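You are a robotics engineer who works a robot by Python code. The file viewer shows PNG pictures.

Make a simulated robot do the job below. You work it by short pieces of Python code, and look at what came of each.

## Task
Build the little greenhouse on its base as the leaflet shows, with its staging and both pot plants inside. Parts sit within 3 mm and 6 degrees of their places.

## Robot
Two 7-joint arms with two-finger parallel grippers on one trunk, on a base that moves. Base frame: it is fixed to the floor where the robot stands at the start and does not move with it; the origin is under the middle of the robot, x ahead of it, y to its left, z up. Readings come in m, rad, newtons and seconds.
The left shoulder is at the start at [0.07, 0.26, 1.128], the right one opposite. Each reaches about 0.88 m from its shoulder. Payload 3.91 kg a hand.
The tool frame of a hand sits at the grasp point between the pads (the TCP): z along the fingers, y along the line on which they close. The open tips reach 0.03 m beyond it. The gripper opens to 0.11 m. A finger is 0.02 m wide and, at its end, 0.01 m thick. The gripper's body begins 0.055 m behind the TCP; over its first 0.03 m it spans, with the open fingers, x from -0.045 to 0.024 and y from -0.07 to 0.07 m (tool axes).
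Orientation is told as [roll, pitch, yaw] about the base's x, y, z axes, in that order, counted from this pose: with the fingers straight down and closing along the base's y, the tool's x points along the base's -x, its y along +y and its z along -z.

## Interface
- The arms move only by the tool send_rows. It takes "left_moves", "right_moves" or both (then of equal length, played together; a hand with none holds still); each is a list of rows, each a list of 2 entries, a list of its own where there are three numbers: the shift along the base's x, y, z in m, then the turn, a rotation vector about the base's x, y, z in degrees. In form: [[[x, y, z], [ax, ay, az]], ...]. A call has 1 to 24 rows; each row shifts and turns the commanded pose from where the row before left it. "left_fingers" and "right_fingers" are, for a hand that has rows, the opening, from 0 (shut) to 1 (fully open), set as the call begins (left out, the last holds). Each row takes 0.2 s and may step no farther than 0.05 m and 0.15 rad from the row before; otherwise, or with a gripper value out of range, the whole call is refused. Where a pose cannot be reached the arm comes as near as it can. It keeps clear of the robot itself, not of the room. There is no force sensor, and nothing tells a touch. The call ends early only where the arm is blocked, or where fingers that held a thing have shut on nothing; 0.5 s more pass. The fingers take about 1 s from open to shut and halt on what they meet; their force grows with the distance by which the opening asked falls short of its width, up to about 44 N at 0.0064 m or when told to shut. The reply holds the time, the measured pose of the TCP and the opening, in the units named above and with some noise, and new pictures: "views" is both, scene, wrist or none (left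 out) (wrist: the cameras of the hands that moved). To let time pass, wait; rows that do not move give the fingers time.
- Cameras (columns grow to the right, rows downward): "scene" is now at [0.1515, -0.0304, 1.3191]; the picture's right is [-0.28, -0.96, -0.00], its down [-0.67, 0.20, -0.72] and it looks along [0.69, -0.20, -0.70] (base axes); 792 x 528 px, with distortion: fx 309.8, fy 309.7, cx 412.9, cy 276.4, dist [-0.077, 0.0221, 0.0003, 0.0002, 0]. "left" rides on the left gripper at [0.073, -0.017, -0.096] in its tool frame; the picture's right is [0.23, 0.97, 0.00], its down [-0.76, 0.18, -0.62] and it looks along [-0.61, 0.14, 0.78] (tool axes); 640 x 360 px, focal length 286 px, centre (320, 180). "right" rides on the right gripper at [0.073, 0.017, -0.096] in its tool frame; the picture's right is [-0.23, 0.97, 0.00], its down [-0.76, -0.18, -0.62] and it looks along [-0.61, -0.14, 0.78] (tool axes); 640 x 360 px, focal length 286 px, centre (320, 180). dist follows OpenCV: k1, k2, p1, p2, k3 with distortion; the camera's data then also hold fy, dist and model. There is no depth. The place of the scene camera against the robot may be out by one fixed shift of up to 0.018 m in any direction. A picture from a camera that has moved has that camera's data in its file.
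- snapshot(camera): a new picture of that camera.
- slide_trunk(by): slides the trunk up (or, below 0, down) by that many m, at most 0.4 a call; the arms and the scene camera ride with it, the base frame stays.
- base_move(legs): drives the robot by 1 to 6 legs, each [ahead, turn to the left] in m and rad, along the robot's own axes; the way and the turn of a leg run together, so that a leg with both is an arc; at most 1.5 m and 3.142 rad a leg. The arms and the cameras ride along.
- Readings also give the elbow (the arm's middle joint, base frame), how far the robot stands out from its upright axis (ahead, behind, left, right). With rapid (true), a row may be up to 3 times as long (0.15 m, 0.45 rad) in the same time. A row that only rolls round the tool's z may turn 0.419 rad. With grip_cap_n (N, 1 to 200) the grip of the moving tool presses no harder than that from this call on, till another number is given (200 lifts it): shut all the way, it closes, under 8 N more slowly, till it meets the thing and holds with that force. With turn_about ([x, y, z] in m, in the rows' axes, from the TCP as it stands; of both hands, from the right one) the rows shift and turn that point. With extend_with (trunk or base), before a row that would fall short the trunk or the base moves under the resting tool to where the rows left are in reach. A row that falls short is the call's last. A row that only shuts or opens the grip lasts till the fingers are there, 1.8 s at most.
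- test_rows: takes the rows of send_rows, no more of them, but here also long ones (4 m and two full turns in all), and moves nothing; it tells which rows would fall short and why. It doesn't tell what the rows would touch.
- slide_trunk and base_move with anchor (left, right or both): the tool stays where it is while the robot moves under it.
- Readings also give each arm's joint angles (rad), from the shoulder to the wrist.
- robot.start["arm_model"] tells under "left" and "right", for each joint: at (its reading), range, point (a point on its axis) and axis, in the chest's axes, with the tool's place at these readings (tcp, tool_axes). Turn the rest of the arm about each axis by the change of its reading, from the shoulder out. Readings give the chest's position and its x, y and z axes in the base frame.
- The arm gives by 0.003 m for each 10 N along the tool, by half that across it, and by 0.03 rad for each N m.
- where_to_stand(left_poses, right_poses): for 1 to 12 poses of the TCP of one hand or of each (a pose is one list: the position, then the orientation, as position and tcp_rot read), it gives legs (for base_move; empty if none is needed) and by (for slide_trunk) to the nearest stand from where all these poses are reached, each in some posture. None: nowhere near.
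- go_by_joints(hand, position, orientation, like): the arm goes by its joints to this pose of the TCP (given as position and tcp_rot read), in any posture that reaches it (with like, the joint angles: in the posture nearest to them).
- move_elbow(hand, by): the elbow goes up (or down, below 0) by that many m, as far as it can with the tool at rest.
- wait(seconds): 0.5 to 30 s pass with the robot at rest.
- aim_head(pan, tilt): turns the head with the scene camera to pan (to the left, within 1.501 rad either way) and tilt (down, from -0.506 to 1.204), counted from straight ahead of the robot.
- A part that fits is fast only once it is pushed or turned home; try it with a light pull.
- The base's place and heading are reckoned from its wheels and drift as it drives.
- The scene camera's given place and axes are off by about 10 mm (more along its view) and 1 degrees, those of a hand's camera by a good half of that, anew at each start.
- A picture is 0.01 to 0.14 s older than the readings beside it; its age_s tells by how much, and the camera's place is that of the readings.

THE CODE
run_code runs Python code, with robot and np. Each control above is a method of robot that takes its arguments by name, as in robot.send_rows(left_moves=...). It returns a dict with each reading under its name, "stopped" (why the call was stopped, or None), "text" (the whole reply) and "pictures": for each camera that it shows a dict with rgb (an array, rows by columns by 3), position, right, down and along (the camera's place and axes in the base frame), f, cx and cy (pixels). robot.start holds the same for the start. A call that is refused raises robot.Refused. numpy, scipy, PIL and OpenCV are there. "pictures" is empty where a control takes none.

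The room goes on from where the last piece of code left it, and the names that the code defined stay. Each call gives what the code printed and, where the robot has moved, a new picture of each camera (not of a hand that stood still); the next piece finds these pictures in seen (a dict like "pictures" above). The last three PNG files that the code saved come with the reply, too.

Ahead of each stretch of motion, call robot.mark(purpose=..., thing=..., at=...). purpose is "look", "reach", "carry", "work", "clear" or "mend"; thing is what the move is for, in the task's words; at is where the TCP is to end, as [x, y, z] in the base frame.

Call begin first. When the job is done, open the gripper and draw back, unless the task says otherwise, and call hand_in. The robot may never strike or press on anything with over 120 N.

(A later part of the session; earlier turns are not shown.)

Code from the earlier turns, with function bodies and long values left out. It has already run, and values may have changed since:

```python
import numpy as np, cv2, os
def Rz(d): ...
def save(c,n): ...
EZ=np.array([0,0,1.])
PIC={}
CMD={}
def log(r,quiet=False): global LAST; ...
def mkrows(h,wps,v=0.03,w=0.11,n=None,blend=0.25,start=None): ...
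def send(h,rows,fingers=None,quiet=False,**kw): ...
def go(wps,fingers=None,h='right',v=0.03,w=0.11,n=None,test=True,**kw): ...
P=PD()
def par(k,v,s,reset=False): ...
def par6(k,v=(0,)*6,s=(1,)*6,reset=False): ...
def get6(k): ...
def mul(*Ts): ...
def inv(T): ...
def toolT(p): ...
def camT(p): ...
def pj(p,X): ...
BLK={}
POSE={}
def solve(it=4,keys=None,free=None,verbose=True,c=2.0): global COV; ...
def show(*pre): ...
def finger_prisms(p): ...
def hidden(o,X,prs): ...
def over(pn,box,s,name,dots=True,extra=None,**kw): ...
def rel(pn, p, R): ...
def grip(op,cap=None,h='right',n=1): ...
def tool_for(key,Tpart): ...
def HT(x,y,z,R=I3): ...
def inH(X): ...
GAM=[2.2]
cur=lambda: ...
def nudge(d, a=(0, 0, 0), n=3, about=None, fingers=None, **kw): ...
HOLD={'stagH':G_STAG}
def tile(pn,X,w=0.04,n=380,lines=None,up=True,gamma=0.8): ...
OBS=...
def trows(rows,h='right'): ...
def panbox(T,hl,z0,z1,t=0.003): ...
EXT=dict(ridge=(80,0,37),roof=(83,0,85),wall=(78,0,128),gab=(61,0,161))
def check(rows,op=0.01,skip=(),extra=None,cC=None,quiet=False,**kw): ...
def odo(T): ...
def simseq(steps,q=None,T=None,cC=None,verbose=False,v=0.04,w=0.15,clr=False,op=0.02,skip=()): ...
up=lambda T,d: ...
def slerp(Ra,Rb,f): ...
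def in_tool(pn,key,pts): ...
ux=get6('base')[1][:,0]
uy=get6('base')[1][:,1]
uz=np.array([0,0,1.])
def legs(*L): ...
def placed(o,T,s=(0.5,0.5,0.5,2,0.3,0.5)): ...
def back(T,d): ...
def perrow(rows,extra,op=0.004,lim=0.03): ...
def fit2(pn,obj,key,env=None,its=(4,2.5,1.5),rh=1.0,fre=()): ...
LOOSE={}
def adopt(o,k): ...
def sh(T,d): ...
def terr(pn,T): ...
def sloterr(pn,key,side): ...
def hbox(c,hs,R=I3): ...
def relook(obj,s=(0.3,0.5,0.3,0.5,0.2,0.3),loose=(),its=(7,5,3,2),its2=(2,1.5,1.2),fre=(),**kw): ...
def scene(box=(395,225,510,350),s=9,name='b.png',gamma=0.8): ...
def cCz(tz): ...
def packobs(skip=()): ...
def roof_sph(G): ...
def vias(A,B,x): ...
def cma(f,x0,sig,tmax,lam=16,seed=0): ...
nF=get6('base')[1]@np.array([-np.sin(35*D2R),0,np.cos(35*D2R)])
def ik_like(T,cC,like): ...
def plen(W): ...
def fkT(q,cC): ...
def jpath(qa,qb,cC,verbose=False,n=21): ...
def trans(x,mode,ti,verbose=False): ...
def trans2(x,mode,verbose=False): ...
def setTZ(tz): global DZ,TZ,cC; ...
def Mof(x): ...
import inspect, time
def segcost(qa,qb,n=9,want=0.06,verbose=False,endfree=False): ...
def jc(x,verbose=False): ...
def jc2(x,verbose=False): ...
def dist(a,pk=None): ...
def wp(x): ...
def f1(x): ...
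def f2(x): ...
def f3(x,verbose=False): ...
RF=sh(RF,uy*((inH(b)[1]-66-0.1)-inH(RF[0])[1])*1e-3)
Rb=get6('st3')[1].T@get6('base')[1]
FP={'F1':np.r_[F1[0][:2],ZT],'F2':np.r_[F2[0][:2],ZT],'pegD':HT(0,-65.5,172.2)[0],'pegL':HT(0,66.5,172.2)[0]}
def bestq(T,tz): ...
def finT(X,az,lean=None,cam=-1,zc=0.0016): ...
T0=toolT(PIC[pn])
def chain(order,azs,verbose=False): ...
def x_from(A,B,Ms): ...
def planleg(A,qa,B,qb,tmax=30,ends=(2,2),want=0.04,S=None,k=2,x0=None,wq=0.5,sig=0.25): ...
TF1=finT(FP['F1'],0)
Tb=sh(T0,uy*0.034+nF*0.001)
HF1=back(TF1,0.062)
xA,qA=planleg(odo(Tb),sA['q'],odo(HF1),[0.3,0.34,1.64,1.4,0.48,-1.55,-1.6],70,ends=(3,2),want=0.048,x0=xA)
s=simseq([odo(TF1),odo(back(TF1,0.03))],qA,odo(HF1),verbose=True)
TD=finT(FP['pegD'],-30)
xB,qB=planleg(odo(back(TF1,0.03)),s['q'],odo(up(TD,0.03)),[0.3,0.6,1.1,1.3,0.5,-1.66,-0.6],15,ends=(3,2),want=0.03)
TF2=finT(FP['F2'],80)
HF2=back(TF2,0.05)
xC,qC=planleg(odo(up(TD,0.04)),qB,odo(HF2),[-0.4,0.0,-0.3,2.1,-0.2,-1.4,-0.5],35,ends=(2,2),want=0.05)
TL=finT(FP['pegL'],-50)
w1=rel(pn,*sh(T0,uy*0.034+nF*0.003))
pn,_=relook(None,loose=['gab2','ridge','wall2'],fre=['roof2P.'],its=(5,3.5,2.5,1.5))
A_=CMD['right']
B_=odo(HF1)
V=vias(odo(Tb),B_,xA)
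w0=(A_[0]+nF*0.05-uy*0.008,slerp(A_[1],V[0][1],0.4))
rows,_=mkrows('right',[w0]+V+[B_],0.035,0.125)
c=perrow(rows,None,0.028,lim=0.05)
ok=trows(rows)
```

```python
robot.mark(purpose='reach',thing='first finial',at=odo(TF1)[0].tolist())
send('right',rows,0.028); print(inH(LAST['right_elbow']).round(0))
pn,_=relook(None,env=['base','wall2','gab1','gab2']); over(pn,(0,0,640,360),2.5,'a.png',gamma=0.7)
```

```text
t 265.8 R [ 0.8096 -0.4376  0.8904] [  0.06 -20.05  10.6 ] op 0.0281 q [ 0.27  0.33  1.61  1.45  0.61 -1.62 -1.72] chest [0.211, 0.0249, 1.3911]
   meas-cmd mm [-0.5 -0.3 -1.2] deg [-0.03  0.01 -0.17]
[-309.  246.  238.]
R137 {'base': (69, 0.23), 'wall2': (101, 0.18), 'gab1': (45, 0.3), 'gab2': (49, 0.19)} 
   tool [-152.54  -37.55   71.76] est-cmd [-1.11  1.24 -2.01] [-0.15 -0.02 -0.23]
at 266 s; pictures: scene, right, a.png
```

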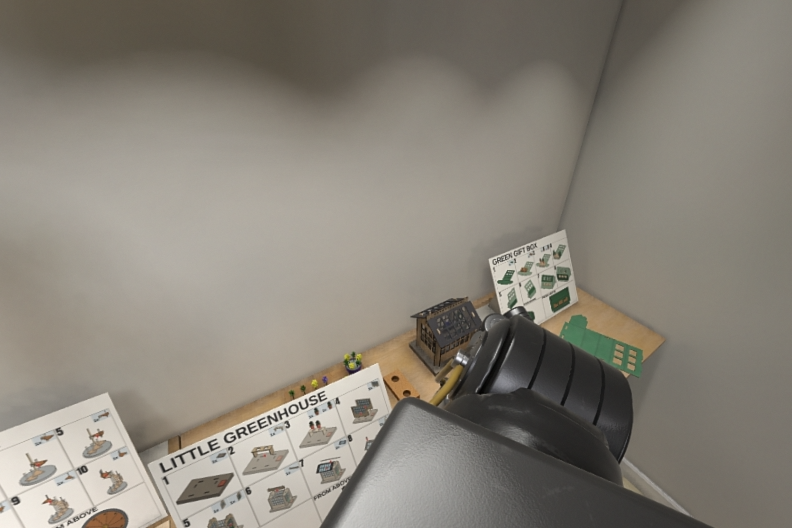

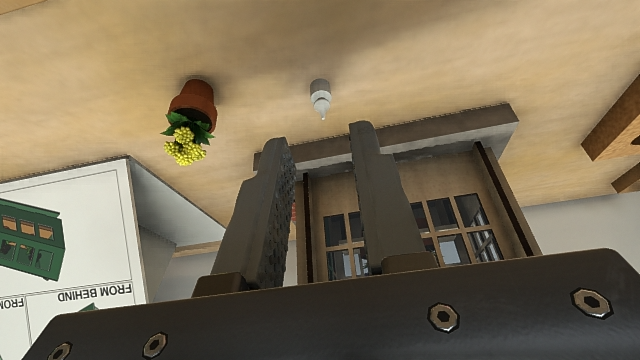

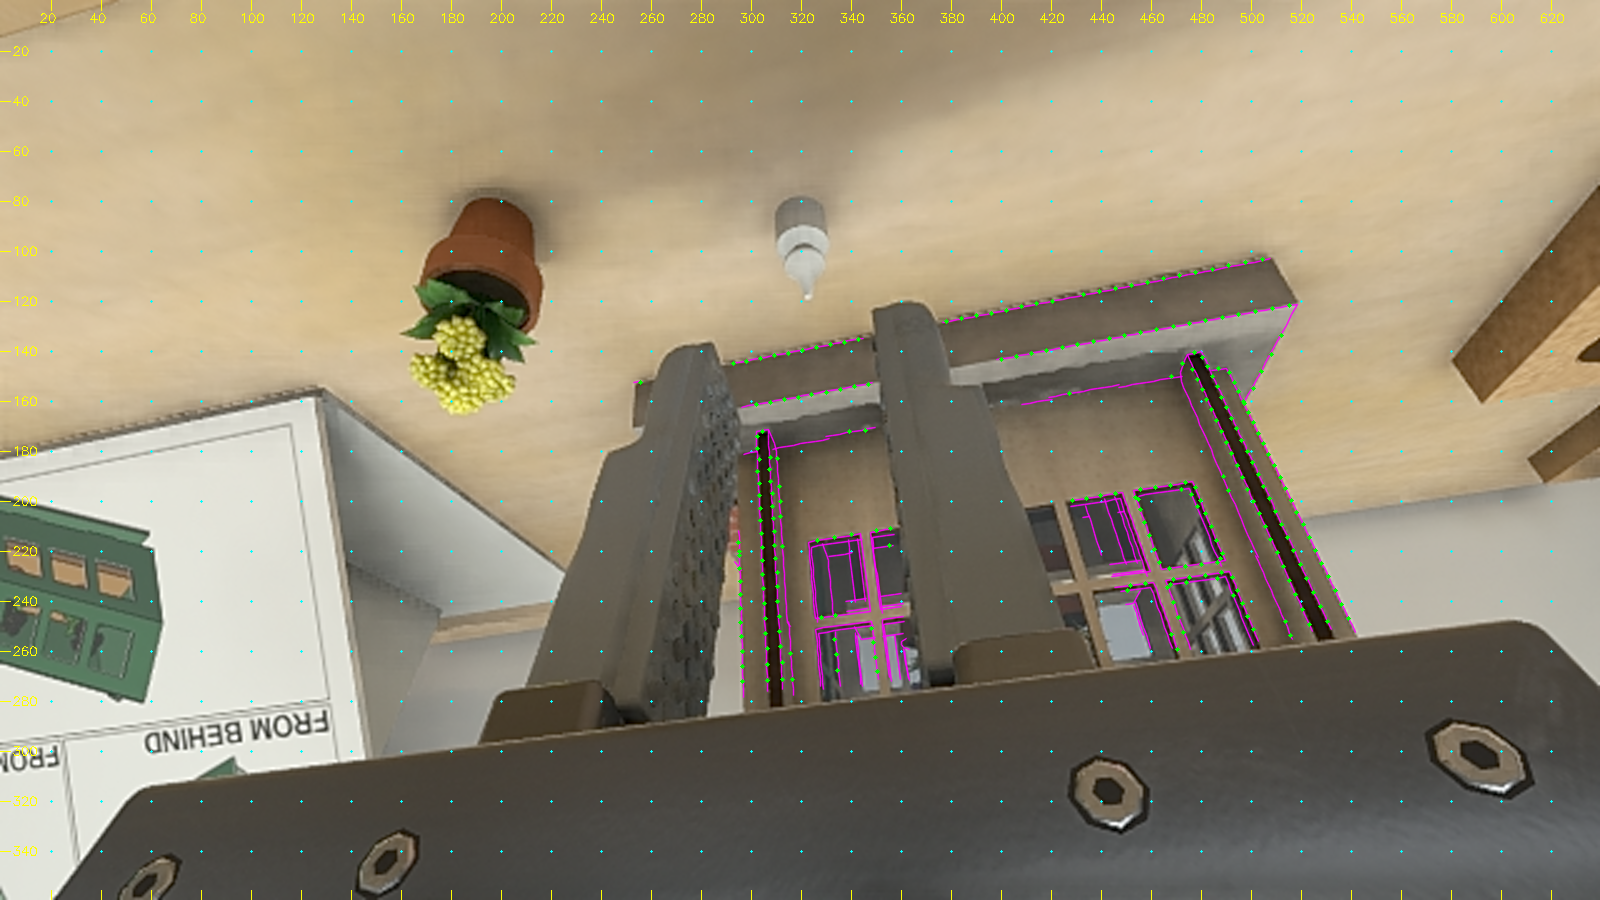

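```python
for k,v,s_ in (('F.r0',6.5,0.5),('F.h0',9,1),('F.r1',5.2,0.5),('F.z1',15.3,1),('F.zt',25,1),('F.rt',1.3,0.3)): par(k,v,s_,True)
FS=[('b',a) for a in np.linspace(-75,75,9)]+[('s',s_*z) for s_ in(1,-1) for z in (0.25,0.5,0.75)]+[('t',a) for a in np.linspace(-100,100,11)]+[('u',a) for a in (-110,-95,-40,-20,0,20,40,95,110)]+[('p',a) for a in (-80,-35,0,35,80)]
def finpts(T,c,S_=FS,e=0.0):
    t,R=T; d=(c-t)@R; u=np.r_[d[:2]/np.linalg.norm(d[:2]),0]; v=np.cross(EZ,u); out=[]
    for k,a in S_:
        A=np.radians(a)+e
        if k=='s': out.append(np.sign(a)*P['F.r0']*v+EZ*(abs(a)*P['F.h0']+e*6))
        elif k=='p':
            w=d*1e3-EZ*P['F.zt']; w=np.cross(w/np.linalg.norm(w),v); out.append(EZ*P['F.zt']+P['F.rt']*(np.cos(A)*w+np.sin(A)*v))
        else:
            r,z={'b':(P['F.r0'],0),'t':(P['F.r0'],P['F.h0']),'u':(P['F.r1'],P['F.z1'])}[k]; out.append(r*(np.cos(A)*u+np.sin(A)*v)+EZ*z)
    return np.array(out)*1e-3@R.T+t
def curve_meas(pn,name,fn,S_,r=1.5,thr=5,s=0.35,occl=True,extra_prs=()):
    p=PIC[pn]; c=camT(p)[0]; X=fn(p,S_,0); uv=pj(p,X); T=pj(p,fn(p,S_,0.02))-uv; T/=np.linalg.norm(T,axis=1)[:,None]; N=np.c_[-T[:,1],T[:,0]]
    hid=hidden(c,X,finger_prisms(p)+list(extra_prs)) if occl else np.zeros(len(X),bool)
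    img=cv2.GaussianBlur(((p['rgb']/255.)**GAM[0]).astype(np.float32),(0,0),0.5); d=np.arange(-r-1,r+1.01,0.125)
    Q=(uv[:,None,None]+N[:,None,None]*d[None,:,None,None]+T[:,None,None]*np.linspace(-0.7,0.7,3)[None,None,:,None]); shp=Q.shape[:3]; Qf=Q.reshape(shp[0],-1,2).astype(np.float32)
    I=cv2.remap(img,Qf[...,0],Qf[...,1],cv2.INTER_CUBIC,borderMode=cv2.BORDER_REPLICATE).reshape(*shp,3).mean(2); Im=np.clip(I.mean((1,2)),0.004,1)
    G=np.linalg.norm(I[:,8:]-I[:,:-8],axis=2)/1.73*(255/GAM[0]*Im**(1/GAM[0]-1))[:,None]; dd=d[4:-4]; K=[];U=[]
    for i,g in enumerate(G):
        m=np.where((g[1:-1]>=g[:-2])&(g[1:-1]>g[2:])&(g[1:-1]>thr)&(np.abs(dd[1:-1])<r))[0]+1
        if hid[i] or not len(m): continue
        j=m[np.argmax(g[m]*np.exp(-0.5*(dd[m]/r)**2))]; K.append(i); U.append(uv[i]+N[i]*(dd[j]+0.0625*(g[j-1]-g[j+1])/(g[j-1]-2*g[j]+g[j+1]-1e-9)))
    BLK.pop((pn,'cv',name),None)
    if len(K)<2: return 0
    U=np.array(U); NN=N[K]; SS=[S_[i] for i in K]; BLK[(pn,'cv',name)]=lambda:((pj(p,fn(p,SS,0))-U)*NN).sum(1)/s; p.setdefault('cv',{})[name]=U; return len(K)
def finfn(key): return lambda p,S_,e: finpts(POSE[key](p),camT(p)[0],S_,e)
def finlines(key,p):
    f=finfn(key); return [f(p,[(k,a) for a in np.linspace(-m,m,15)],0) for k,m in(('b',90),('t',120),('u',120),('p',100))]+[f(p,[('s',s_*0.001),('s',s_*1.0)],0) for s_ in(1,-1)]
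def fintile(pn,key,w=0.02,n=380,more=()):
    p=PIC[pn]; T=POSE[key](p); return tile(pn,T[0]+T[1][:,2]*0.010,w=w,n=n,lines=finlines(key,p)+list(more))
Rh_=get6('base')[1]; par6('f1',s=(2,2,0.5,0,0,0),reset=True); POSE['f1']=lambda p:mul((FP['F1'],Rh_),get6('f1'))
fit2('R122',None,None,env=['base','wall2','gab2','gab1','ridge'],its=(4,2.5,1.5))
fpics=['R137','R124','R127','R122','R89','R115','R50','R69']
for r in (2.5,1.5,1.2):
    print([curve_meas(p_,'f1',finfn('f1'),FS,r=r) for p_ in fpics]); solve(3,keys=lambda k:k[1]=='cv',free=lambda u:u.startswith(('f1.','F.')))
show('f1.'); show('F.'); print(inH(POSE['f1'](None)[0]))
ims=[fintile(p_,'f1') for p_ in fpics]; save(np.vstack([np.hstack(ims[:4]),np.hstack(ims[4:])]),'a.png')
```

```text
R122 {'base': (75, 0.29), 'ridge': (27, 0.31), 'wall2': (183, 0.17), 'gab1': (20, 0.27), 'gab2': (46, 0.25)} 
   tool [-66.92  -9.5  270.59] est-cmd [ 1.88  2.14 -0.18] [-0.11  0.11 -0.07]
[36, 40, 40, 40, 40, 0, 40, 40]
solve n 276 med 0.99 >3: 40 step 0.273
[35, 40, 40, 40, 40, 0, 40, 40]
solve n 275 med 0.77 >3: 18 step 0.076
[37, 38, 40, 39, 40, 0, 40, 40]
solve n 274 med 0.68 >3: 5 step 0.013
f1. x=-0.29(0.05) y=0.78(0.03) z=-1.74(0.09) a=0.00(0.00) b=0.00(0.00) c=0.00(0.00)
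F. w=9.59(0.12) z=29.87(0.28) y=1.05(0.16) x0=-0.11(0.26) y0=0.02(0.27) r0=6.76(0.04) h0=10.70(0.11) r1=5.28(0.07) z1=17.15(0.12) zt=27.04(0.20) rt=0.81(0.10)
[-123.9818  -38.2202  -19.4305]
at 266 s; pictures: a.png
```

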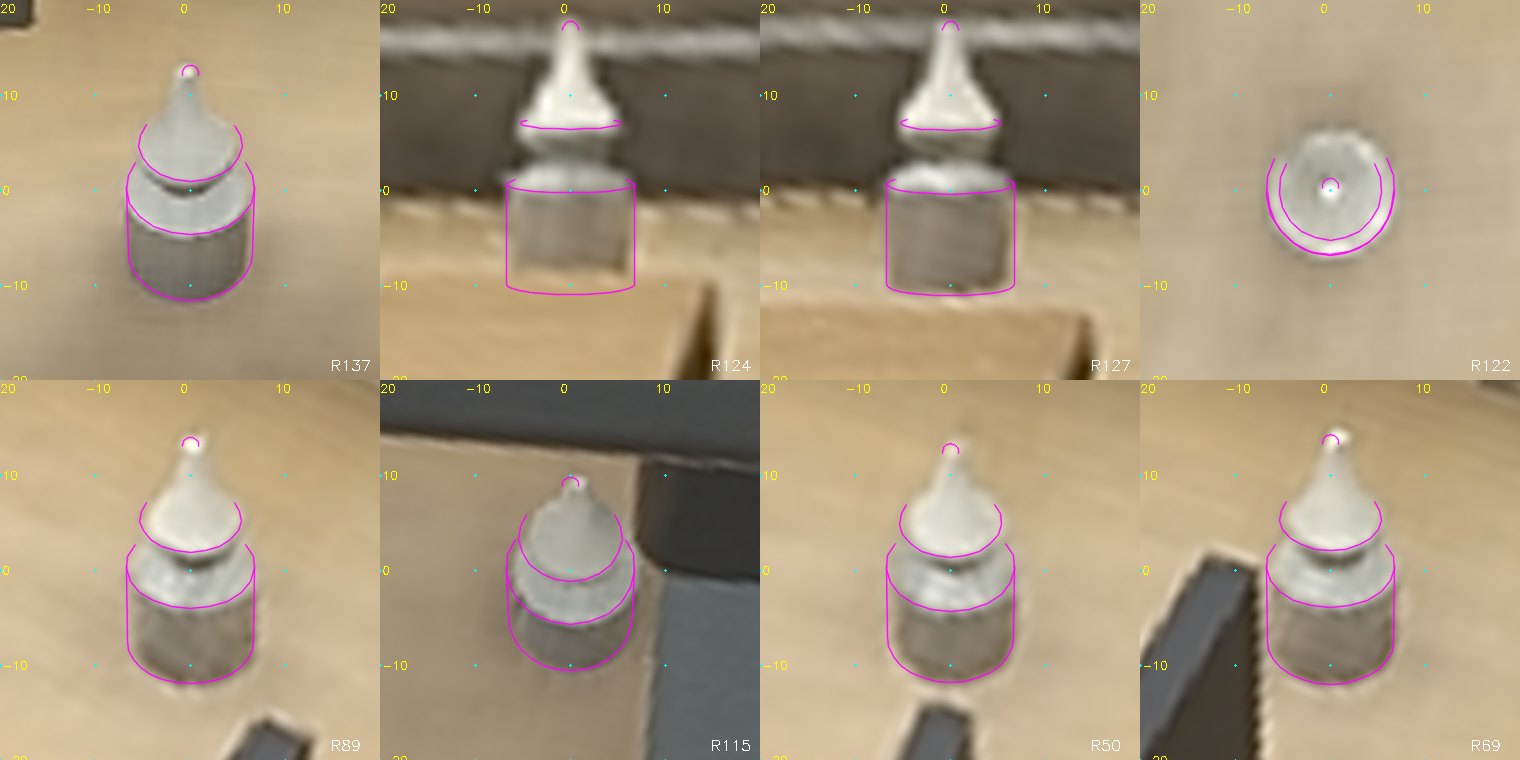

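```python
TF1=finT(POSE['f1'](None)[0],0,zc=0.0025)
rows=legs(([rel(pn,*back(TF1,0.02))],0.015),([rel(pn,*TF1)],0.007)); check(rows,0.028); assert trows(rows)
send('right',rows)
pn0,_=relook(None,env=['base','wall2','gab1','gab2']); terr(pn0,TF1)
def finfit(pn,key,rs=(2.5,1.5,1.2),fre=None,S_=FS):
    for r in rs: n=curve_meas(pn,'fin',finfn(key),S_,r=r); solve(2,keys=lambda k:k[0]==pn,free=lambda u:u.startswith(tuple(fre or [key+'.'])),verbose=False)
    print('  fin',n,'med %.2f'%np.median(np.abs(BLK[(pn,'cv','fin')]())),'in tool',in_tool(pn,key,[(0,0,0),(0,0,10)]).tolist())
finfit(pn0,'f1',fre=['pic'+pn0+'.']); terr(pn0,TF1)
save(np.hstack([fintile(pn0,'f1',0.03,700),tile(pn0,POSE['f1'](None)[0]+[0,0,0.01],0.03,700)]),'a.png')
```

```text
rows 8 {'table': (3, 7), 'base': (35, 7), 'pink': (32, 7), 'yellow': (22, 5), 'gab1': (46, 7), 'roof2': (33, 6)} ok True marg 0.41 end q [ 0.37  0.38  1.74  1.2   0.51 -1.38 -1.77]
t 267.7 R [ 0.8322 -0.4321  0.8347] [  0.11 -19.94  10.89] op 0.0281 q [ 0.38  0.38  1.74  1.2   0.55 -1.38 -1.81] chest [0.2114, 0.0243, 1.3908]
   meas-cmd mm [ 0.9  1.1 -0.3] deg [-0.03  0.02 -0.08]
R138 {'base': (63, 0.15), 'wall2': (23, 0.71), 'gab1': (31, 0.21), 'gab2': (33, 0.39)} 
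   tool [-130.14  -38.41   15.31] est-cmd [-0.47  1.16 -1.38] [-0.23 -0.07 -0.19]
  tool err (house axes) [ 0.61 -0.2   0.63] [-0.1  -0.04  0.03]
  fin 35 med 0.85 in tool [[6.33, 0.67, 34.83], [2.91, 0.65, 25.43]]
  tool err (house axes) [ 0.81 -0.64  0.79] [-0.1   0.02  0.27]
at 268 s; pictures: scene, right, a.png
```

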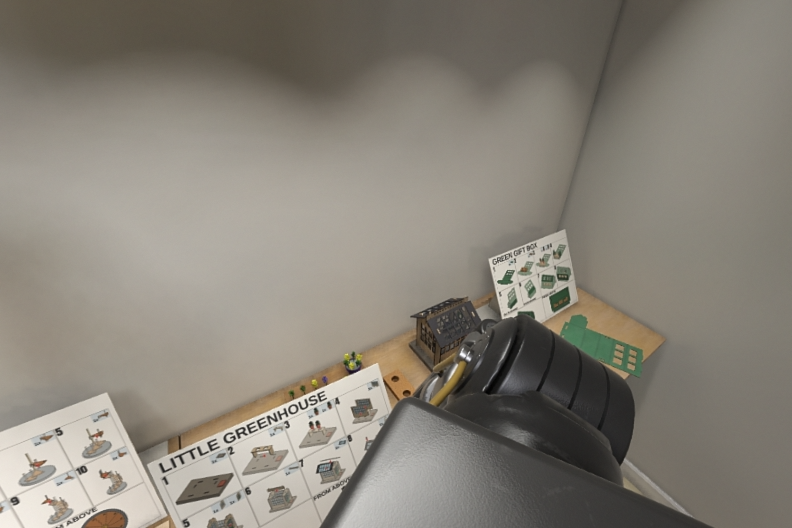

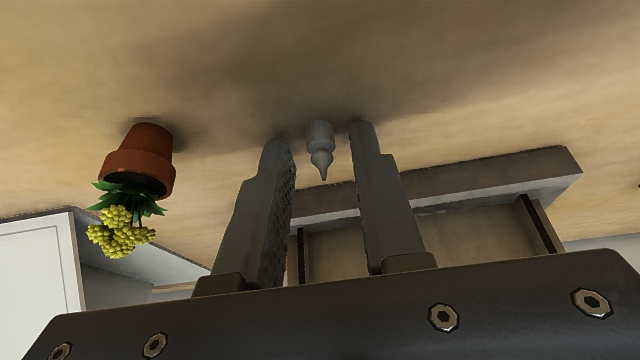

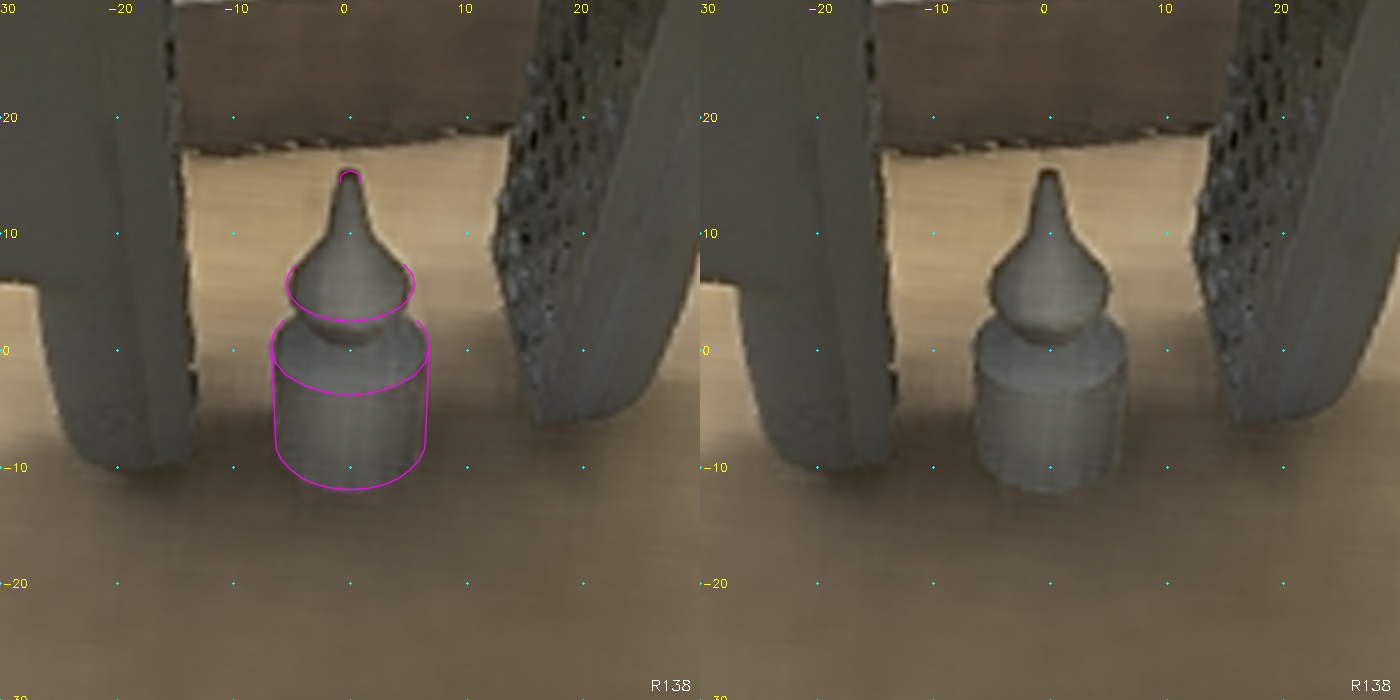

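```python
send('right',[[(Rb@np.array([0,0.4,-1.0])*1e-3).tolist(),[0,0,0]]]+[[[0,0,0],[0,0,0]]]*3,0.0,grip_cap_n=30)
pn,_=relook(None,env=['base','wall2','gab1','gab2']); terr(pn,TF1)
Tf=POSE['f1'](None); par6('f1b',s=(0.4,1,0.15,0.7,0.7,0),reset=True); POSE['f1b']=lambda p:mul(Tf,get6('f1b'))
FS2=[s_ for s_ in FS if not (s_[0]=='u' and abs(s_[1])<60)]
finfit(pn,'f1b',fre=['pic'+pn+'.','f1b.'],S_=FS2); show('f1b'); terr(pn,TF1)
save(np.hstack([fintile(pn,'f1b',0.03,700),tile(pn,POSE['f1'](None)[0]+[0,0,0.01],0.03,700)]),'a.png')
```

```text
t 268.9 R [ 0.8312 -0.4342  0.8345] [  0.11 -19.94  10.89] op 0.0117 q [ 0.37  0.38  1.75  1.2   0.55 -1.38 -1.81] chest [0.2113, 0.0243, 1.3908]
   meas-cmd mm [-0.3 -0.3 -0.2] deg [-0.03  0.04 -0.09]
R139 {'base': (59, 0.15), 'wall2': (19, 0.67), 'gab2': (33, 0.36)} 
   tool [-130.99  -38.71   14.41] est-cmd [-1.17  0.31 -1.28] [-0.22 -0.01 -0.17]
  tool err (house axes) [-0.24 -0.5  -0.27] [-0.07  0.02  0.06]
  fin 14 med 0.71 in tool [[5.59, 0.27, 33.72], [2.07, 0.2, 24.36]]
f1b .x=-0.29(0.26) .y=-0.06(0.33) .z=0.01(0.14) .a=0.29(0.49) .b=0.58(0.52) .c=0.00(0.00)
  tool err (house axes) [ 0.19 -0.31 -0.5 ] [-0.06 -0.    0.07]
at 269 s; pictures: scene, right, a.png
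```

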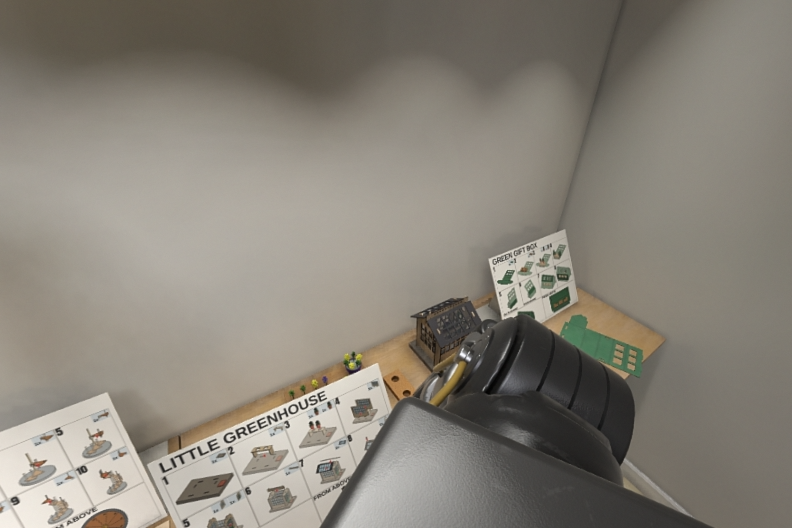

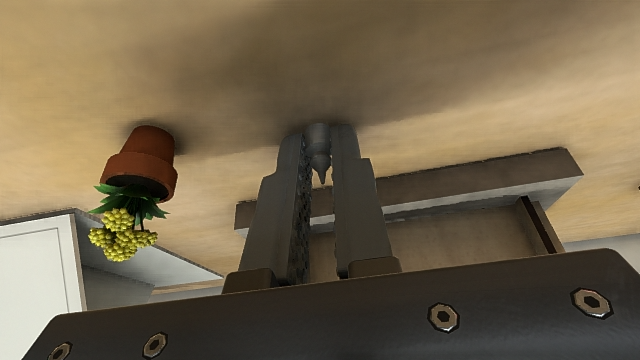

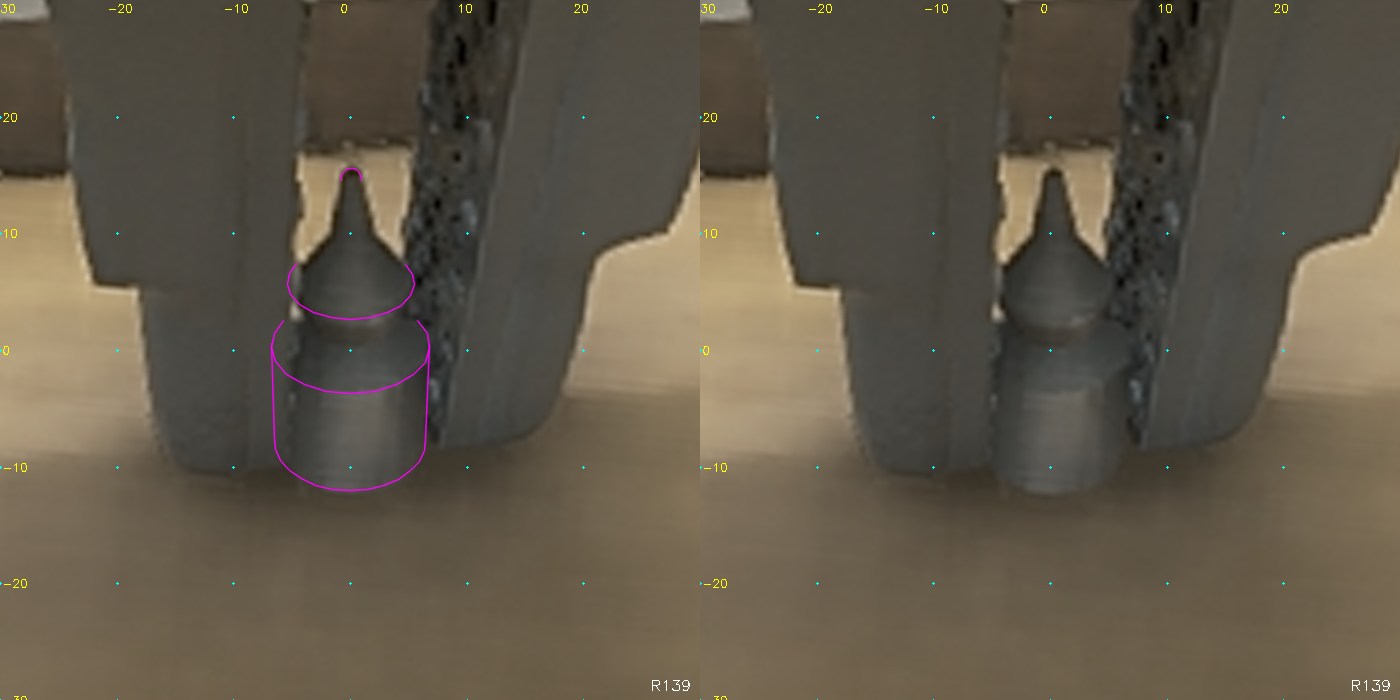

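```python
Gf=mul(inv(toolT(PIC[pn])),POSE['f1b'](None)); Gf=(Gf[0]*[1,0.5,1],slerp(Gf[1],mul(inv(toolT(PIC[pn])),Tf)[1],0.5)); print(Gf)
show('D.')
ims=[]
for p_ in ('R121','R128','R124','R136','R120','R110'):
    T=POSE[PIC[p_]['state']['ridge']](PIC[p_]); H=P['D.h']
    for s_ in (1,-1):
        X=T[0]+T[1]@np.array([s_*66,0,H+4])*1e-3; uv=pj(PIC[p_],X[None])[0]
        if 0<uv[0]<640 and 0<uv[1]<270: ims.append(tile(p_,X,0.012,380,lines=[T[0]+np.array([[s_*66,0,H],[s_*66,0,H+8]])*1e-3@T[1].T,T[0]+np.array([[s_*50,0,H],[s_*80,0,H]])*1e-3@T[1].T]))
while len(ims)%4: ims.append(ims[0]*0)
save(np.vstack([np.hstack(ims[i:i+4]) for i in range(0,len(ims),4)]),'a.png')
```

```text
(array([0.0056, 0.0001, 0.0337]), array([[-0.9378, -0.0026, -0.3471],
       [-0.0013,  1.    , -0.0038],
       [ 0.3471, -0.0031, -0.9378]]))
D. hl=79.97(0.15) h=30.00(0.18) px=65.98(0.48) ph=7.65(0.89) pr=1.80(0.00) t=4.06(0.05) nd=9.20(1.50) hz=24.68(0.21) hr=2.80(0.06)
at 269 s; pictures: a.png
```

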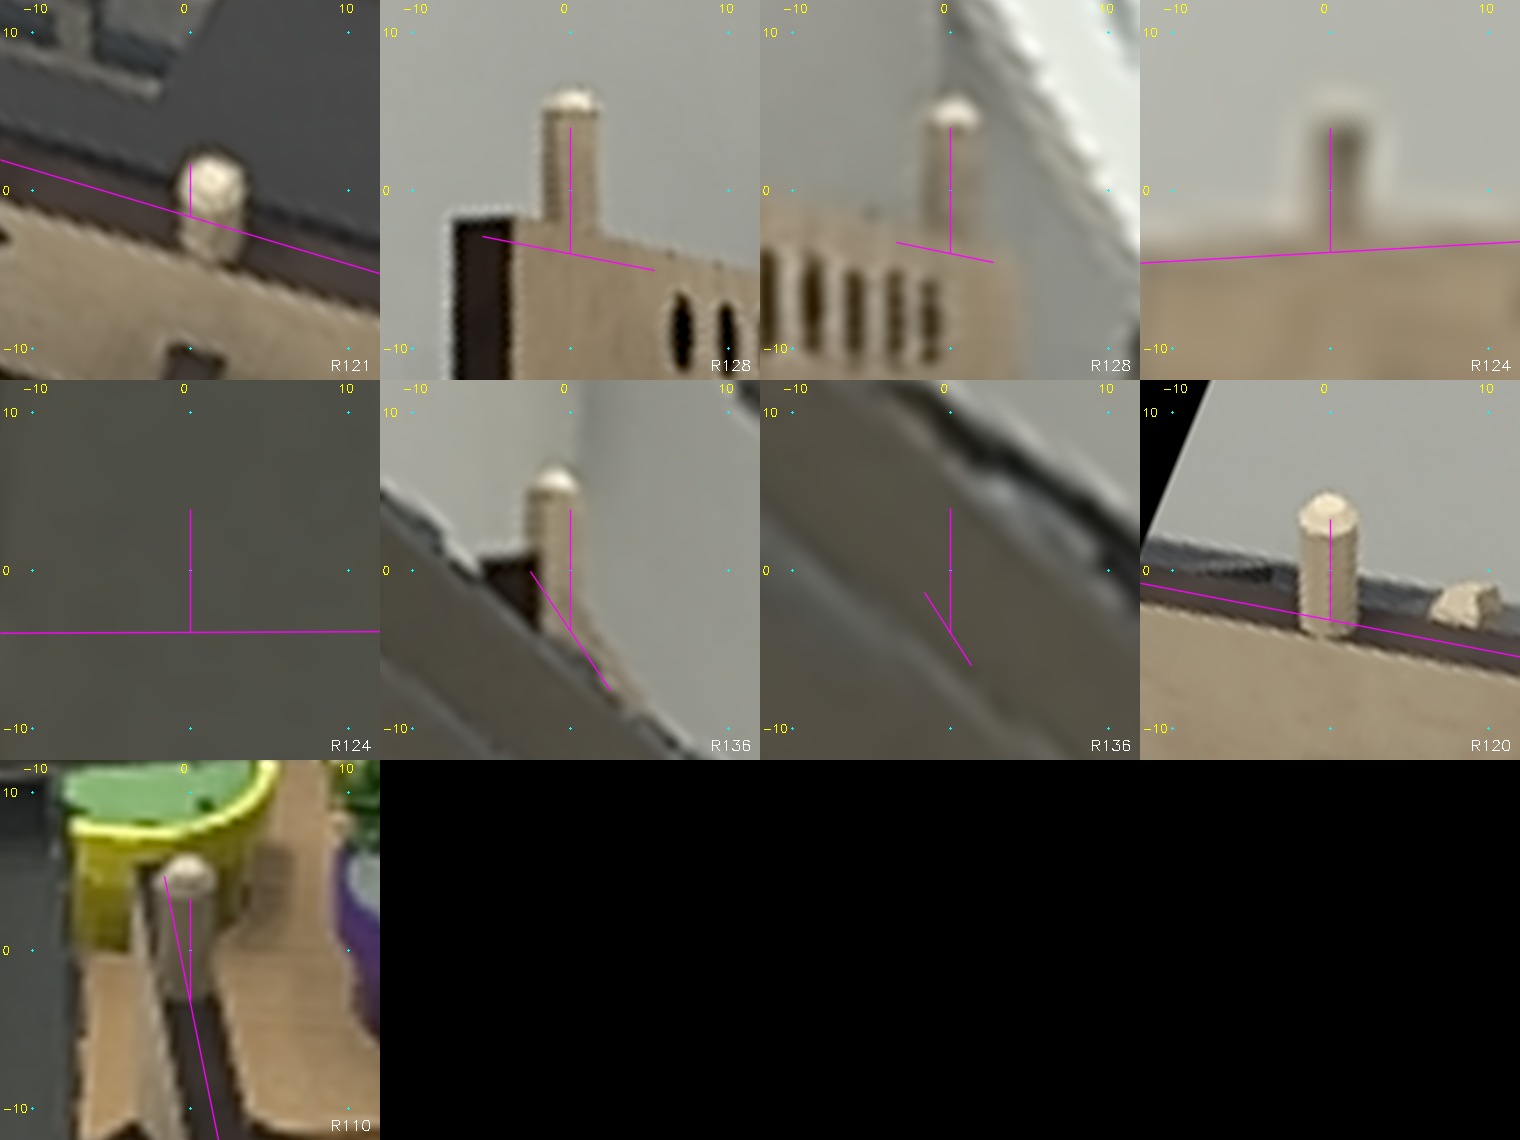

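```python
for o in('gab2','wall2'): adopt(o,LOOSE[o])
def holdfin(key,G,s=(0.3,0.15,0.3,0.4,1.5,0)):
    par6(key,s=s,reset=True); HOLD[key]=G; POSE[key]=lambda p:mul(toolT(p),G,get6(key)); return key
key=holdfin('f1H',Gf)
def pegT(p,end,az):
    T=POSE[p['state']['ridge']](p); s_=np.sign(T[1][:,0]@uy)*end; return (T[0]+T[1]@np.array([s_*66,0,P['D.h']])*1e-3,Rh_@Rz(az))
PD=pegT(PIC[pn],-1,-30); TD=tool_for(key,PD); T0=toolT(PIC[pn]); print(inH(PD[0]))
W_=[back(T0,0.035),(HT(-142,-50,150)[0],slerp(T0[1],TD[1],0.25)),(HT(-118,-55,205)[0],slerp(T0[1],TD[1],0.55)),(HT(-60,-60,245)[0],slerp(T0[1],TD[1],0.9)),sh(TD,uz*0.04-ux*0.012)]
rows=legs(([rel(pn,*W_[0])],0.02),([odo(w) for w in W_[1:]],0.035),([odo(up(TD,0.028))],0.009))
ex=np.c_[np.array([[0,0,3],[0,0,9]])*1e-3@Gf[1].T+Gf[0],[0.007,0.007]]
for o in('gab1','gab2'): OBS[o+'peg']=hbox((0,{'gab1':-65.8,'gab2':66.4}[o],177.5),(2,2,5.3))
check(rows,0.012,extra=ex); assert trows(rows); c=perrow(rows,ex,0.012,lim=0.035); assert c[2:].min()>0.011
robot.mark(purpose='carry',thing='first finial',at=odo(TD)[0].tolist())
send('right',rows)
pn,_=relook(None,loose=['ridge'],its=(6,4,2.5,1.5)); finfit(pn,key,S_=FS2); show(key)
over(pn,(200,0,560,270),4,'a.png',gamma=0.7); save(np.hstack([fintile(pn,key,0.03,700),tile(pn,POSE[key](PIC[pn])[0],0.03,700)]),'b.png')
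```

```text
[  0.9872 -64.8659 172.1818]
rows 15 {'table': (3, 0), 'base': (38, 0), 'pink': (37, 0), 'yellow': (31, 1), 'gab1': (49, 0), 'ridge': (24, 14), 'gab1s+1': (46, 14), 'gab1a+1': (33, 14), 'gab1s-1': (47, 14), 'gab1a-1': (33, 14), 'gab1peg': (13, 14), 'roof1': (33, 14), 'roof2': (33, 14)} ok True marg 0.09 end q [ 0.28  0.68  0.95  1.32  0.91 -1.74 -0.92]
  0 part table 3 hand table 9;  1 part table 21 hand table 27;  2 part table 41 hand yellow 34;  10 part gab1peg 31 hand gab1peg 36;  11 part gab1peg 24 hand gab1peg 31;  12 part gab1peg 19 hand gab1peg 27;  13 part gab1peg 15 hand gab1peg 23;  14 part gab1peg 13 hand gab1peg 20;
t 272.1 R [ 0.9592 -0.4329  1.0505] [ -0.23 -20.11 -19.02] op 0.0117 q [ 0.29  0.68  0.96  1.31  0.88 -1.73 -0.9 ] chest [0.2113, 0.0247, 1.3908]
   meas-cmd mm [ 0.9 -1.  -1.2] deg [0.03 0.15 0.04]
R140 {'ridge': (134, 0.08), 'roof1': (142, 0.17), 'roof2': (55, 0.31), 'gab1': (13, 0.99)} 
   tool [ -2.68 -62.13 231.85] est-cmd [ 2.   -0.12 -1.9 ] [ 0.    0.07 -0.15]
   ridgeLR140. [0.3, -0.48, 0.12, 1.33, -0.01, -0.32]
  fin 16 med 0.29 in tool [[5.76, 0.19, 33.8], [2.06, 0.14, 24.5]]
f1H .x=-0.13(0.20) .y=0.06(0.10) .z=-0.13(0.21) .a=0.09(0.27) .b=1.37(0.62) .c=0.00(0.00)
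at 272 s; pictures: scene, right, a.png, b.png
```

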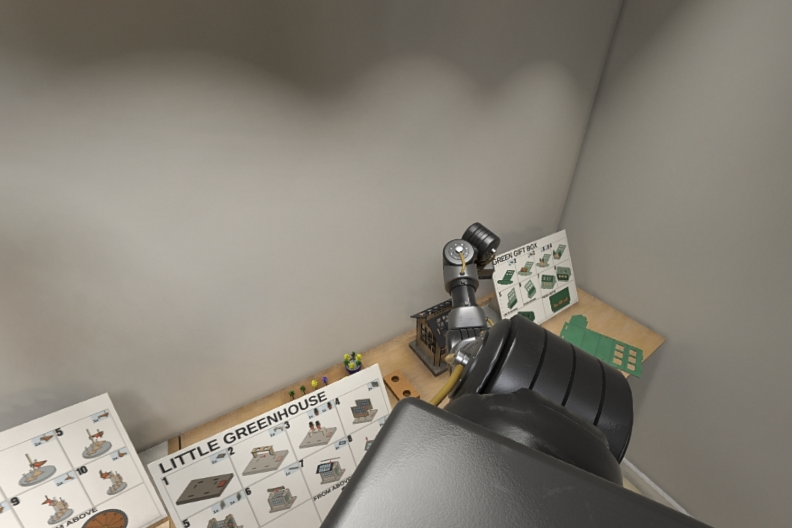

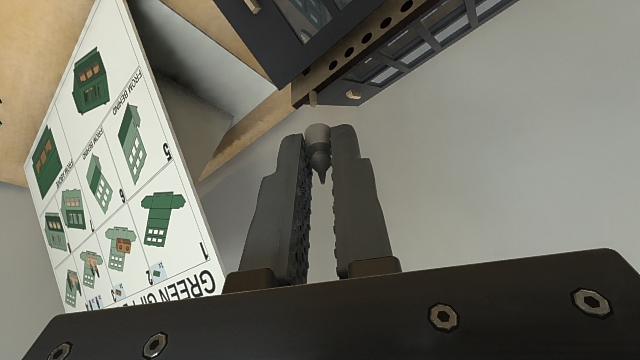

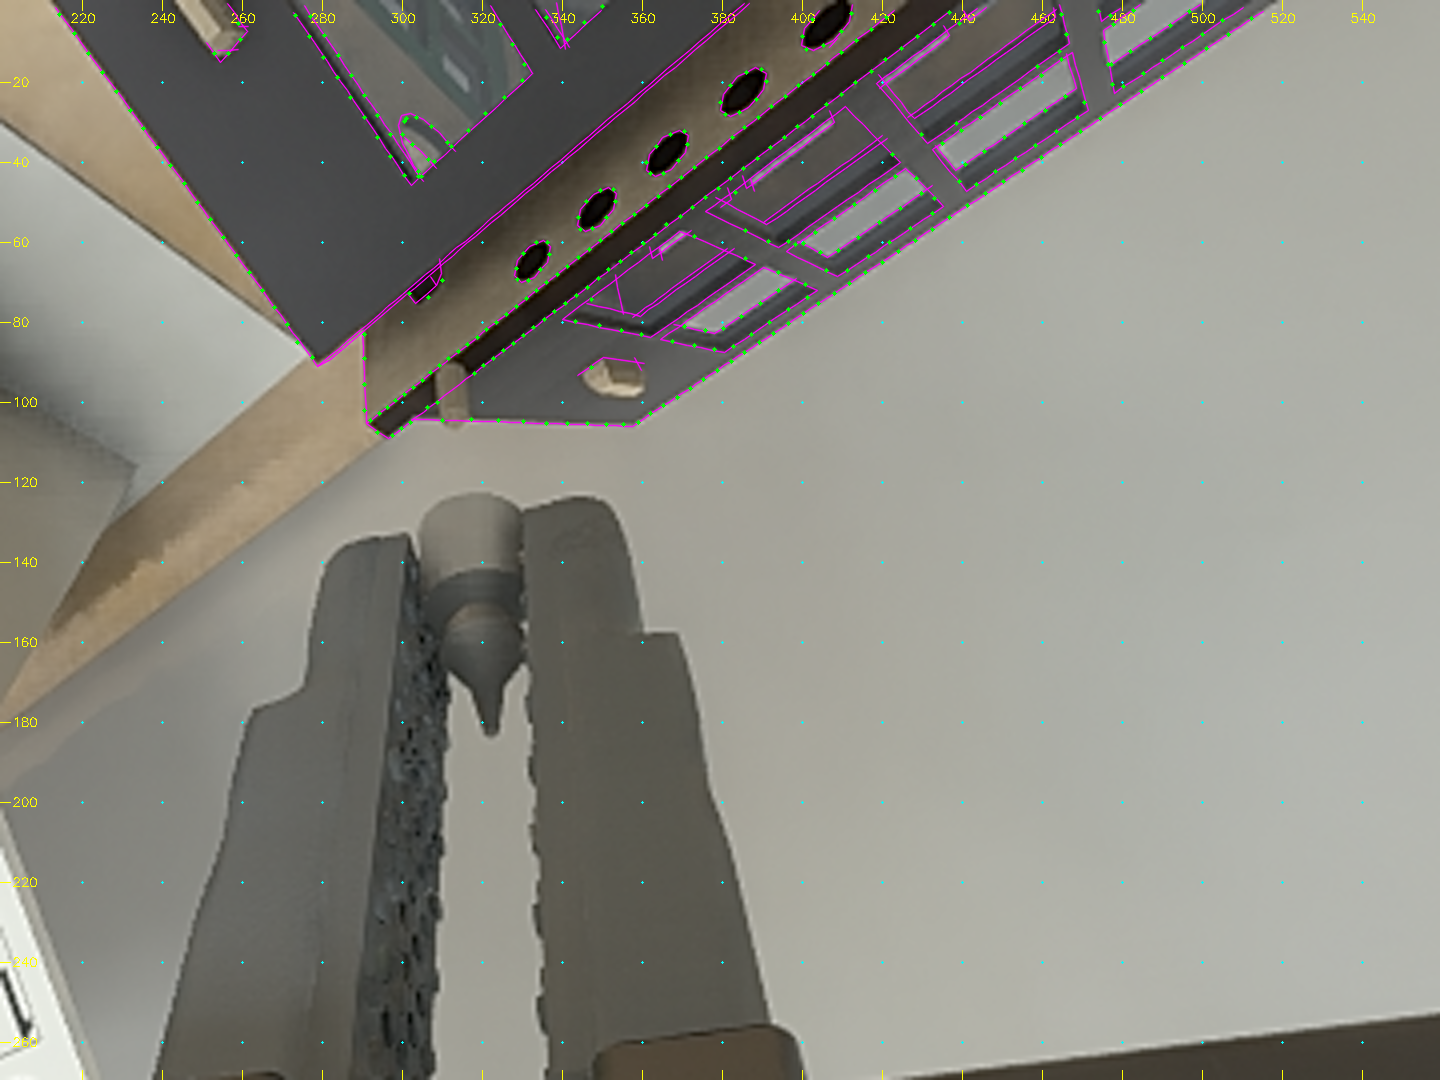

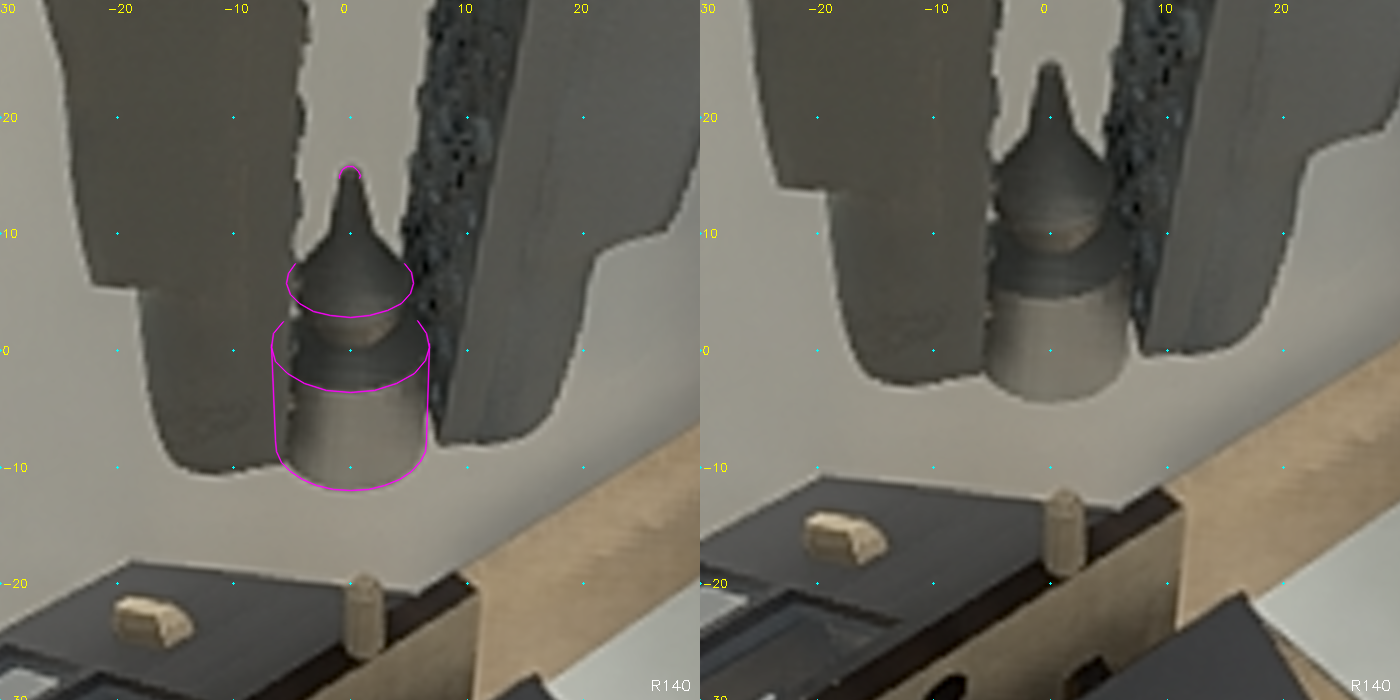

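```python
key=holdfin('f1H',Gf,s=(0.25,0.15,0.25,0.3,0.3,0)); finfit(pn,key,S_=FS2)
KS=[('s',s_*z) for s_ in(1,-1) for z in (1.5,3,4.5,6,7.5)]+[('b',a) for a in(-50,0,50)]
def pegfn(end):
    def f(p,S_,e):
        t=pegT(p,end,0)[0]; R=POSE[p['state']['ridge']](p)[1]; d=(camT(p)[0]-t)@R; u=np.r_[d[:2]/np.linalg.norm(d[:2]),0]; v=np.cross(EZ,u)
        return np.array([np.sign(a)*1.8*v+EZ*(abs(a)+e*6) if k=='s' else 1.8*(np.cos(np.radians(a)+e)*u+np.sin(np.radians(a)+e)*v) for k,a in S_])*1e-3@R.T+t
    return f
def peglines(p,end): f=pegfn(end); return [f(p,[('s',s_*0.01),('s',s_*9)],0) for s_ in(1,-1)]+[f(p,[('b',a) for a in range(-90,91,30)],0)]
def pegtip(p,end,az):
    t,R=pegT(p,end,az); z=POSE[p['state']['ridge']](p)[1][:,2]; return (t+0.009*(z-uz),R)
def pegerr(pn,key,end,az):
    p=PIC[pn]; T=pegtip(p,end,az); t,R=POSE[key](p); e=(t-T[0])@Rh_*1e3; print('  peg',inH(T[0]).round(2),'finial-peg (house)',e.round(2),'tilt',np.degrees(R[:,2]@Rh_)[:2].round(2)); return e
e=pegerr(pn,key,-1,-30); im0=tile(pn,pegT(PIC[pn],-1,0)[0]+uz*0.012,0.022,700,lines=finlines(key,PIC[pn])+peglines(PIC[pn],-1))
nudge((-0.85*e[0],-0.85*e[1],13.5-e[2]),n=4)
pn,_=relook(None,loose=['ridge'],its=(5,3.5,2.5,1.5)); e=pegerr(pn,key,-1,-30)
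save(np.hstack([im0,tile(pn,pegT(PIC[pn],-1,0)[0]+uz*0.012,0.022,700,lines=finlines(key,PIC[pn])+peglines(PIC[pn],-1))]),'a.png')
```

```text
fin 16 med 0.66 in tool [[5.65, 0.19, 33.62], [2.14, 0.15, 24.26]]
  peg [  1.49 -65.52 172.07] finial-peg (house) [ 1.33  0.26 26.29] tilt [ 0.29 -0.13]
t 273.1 R [ 0.9599 -0.4344  1.04  ] [ -0.17 -20.28 -19.08] op 0.0117 q [ 0.3   0.65  0.99  1.3   0.87 -1.69 -0.92] chest [0.2108, 0.0242, 1.3907]
   meas-cmd mm [ 1.5 -2.   0.3] deg [0.01 0.01 0.02]
R141 {'stag': (2, 0.68), 'ridge': (164, 0.11), 'roof1': (183, 0.21), 'roof2': (131, 0.31), 'wall1': (20, 0.37), 'gab1': (11, 0.85)} 
   tool [ -4.42 -62.87 219.32] est-cmd [ 1.5  -0.74 -1.64] [-0.04  0.07 -0.04]
   ridgeLR141. [0.29, -0.4, 0.16, 1.84, -0.01, -0.28]
  peg [  1.8  -65.54 172.09] finial-peg (house) [-0.72 -0.47 13.73] tilt [ 0.31 -0.08]
at 273 s; pictures: scene, right, a.png
```

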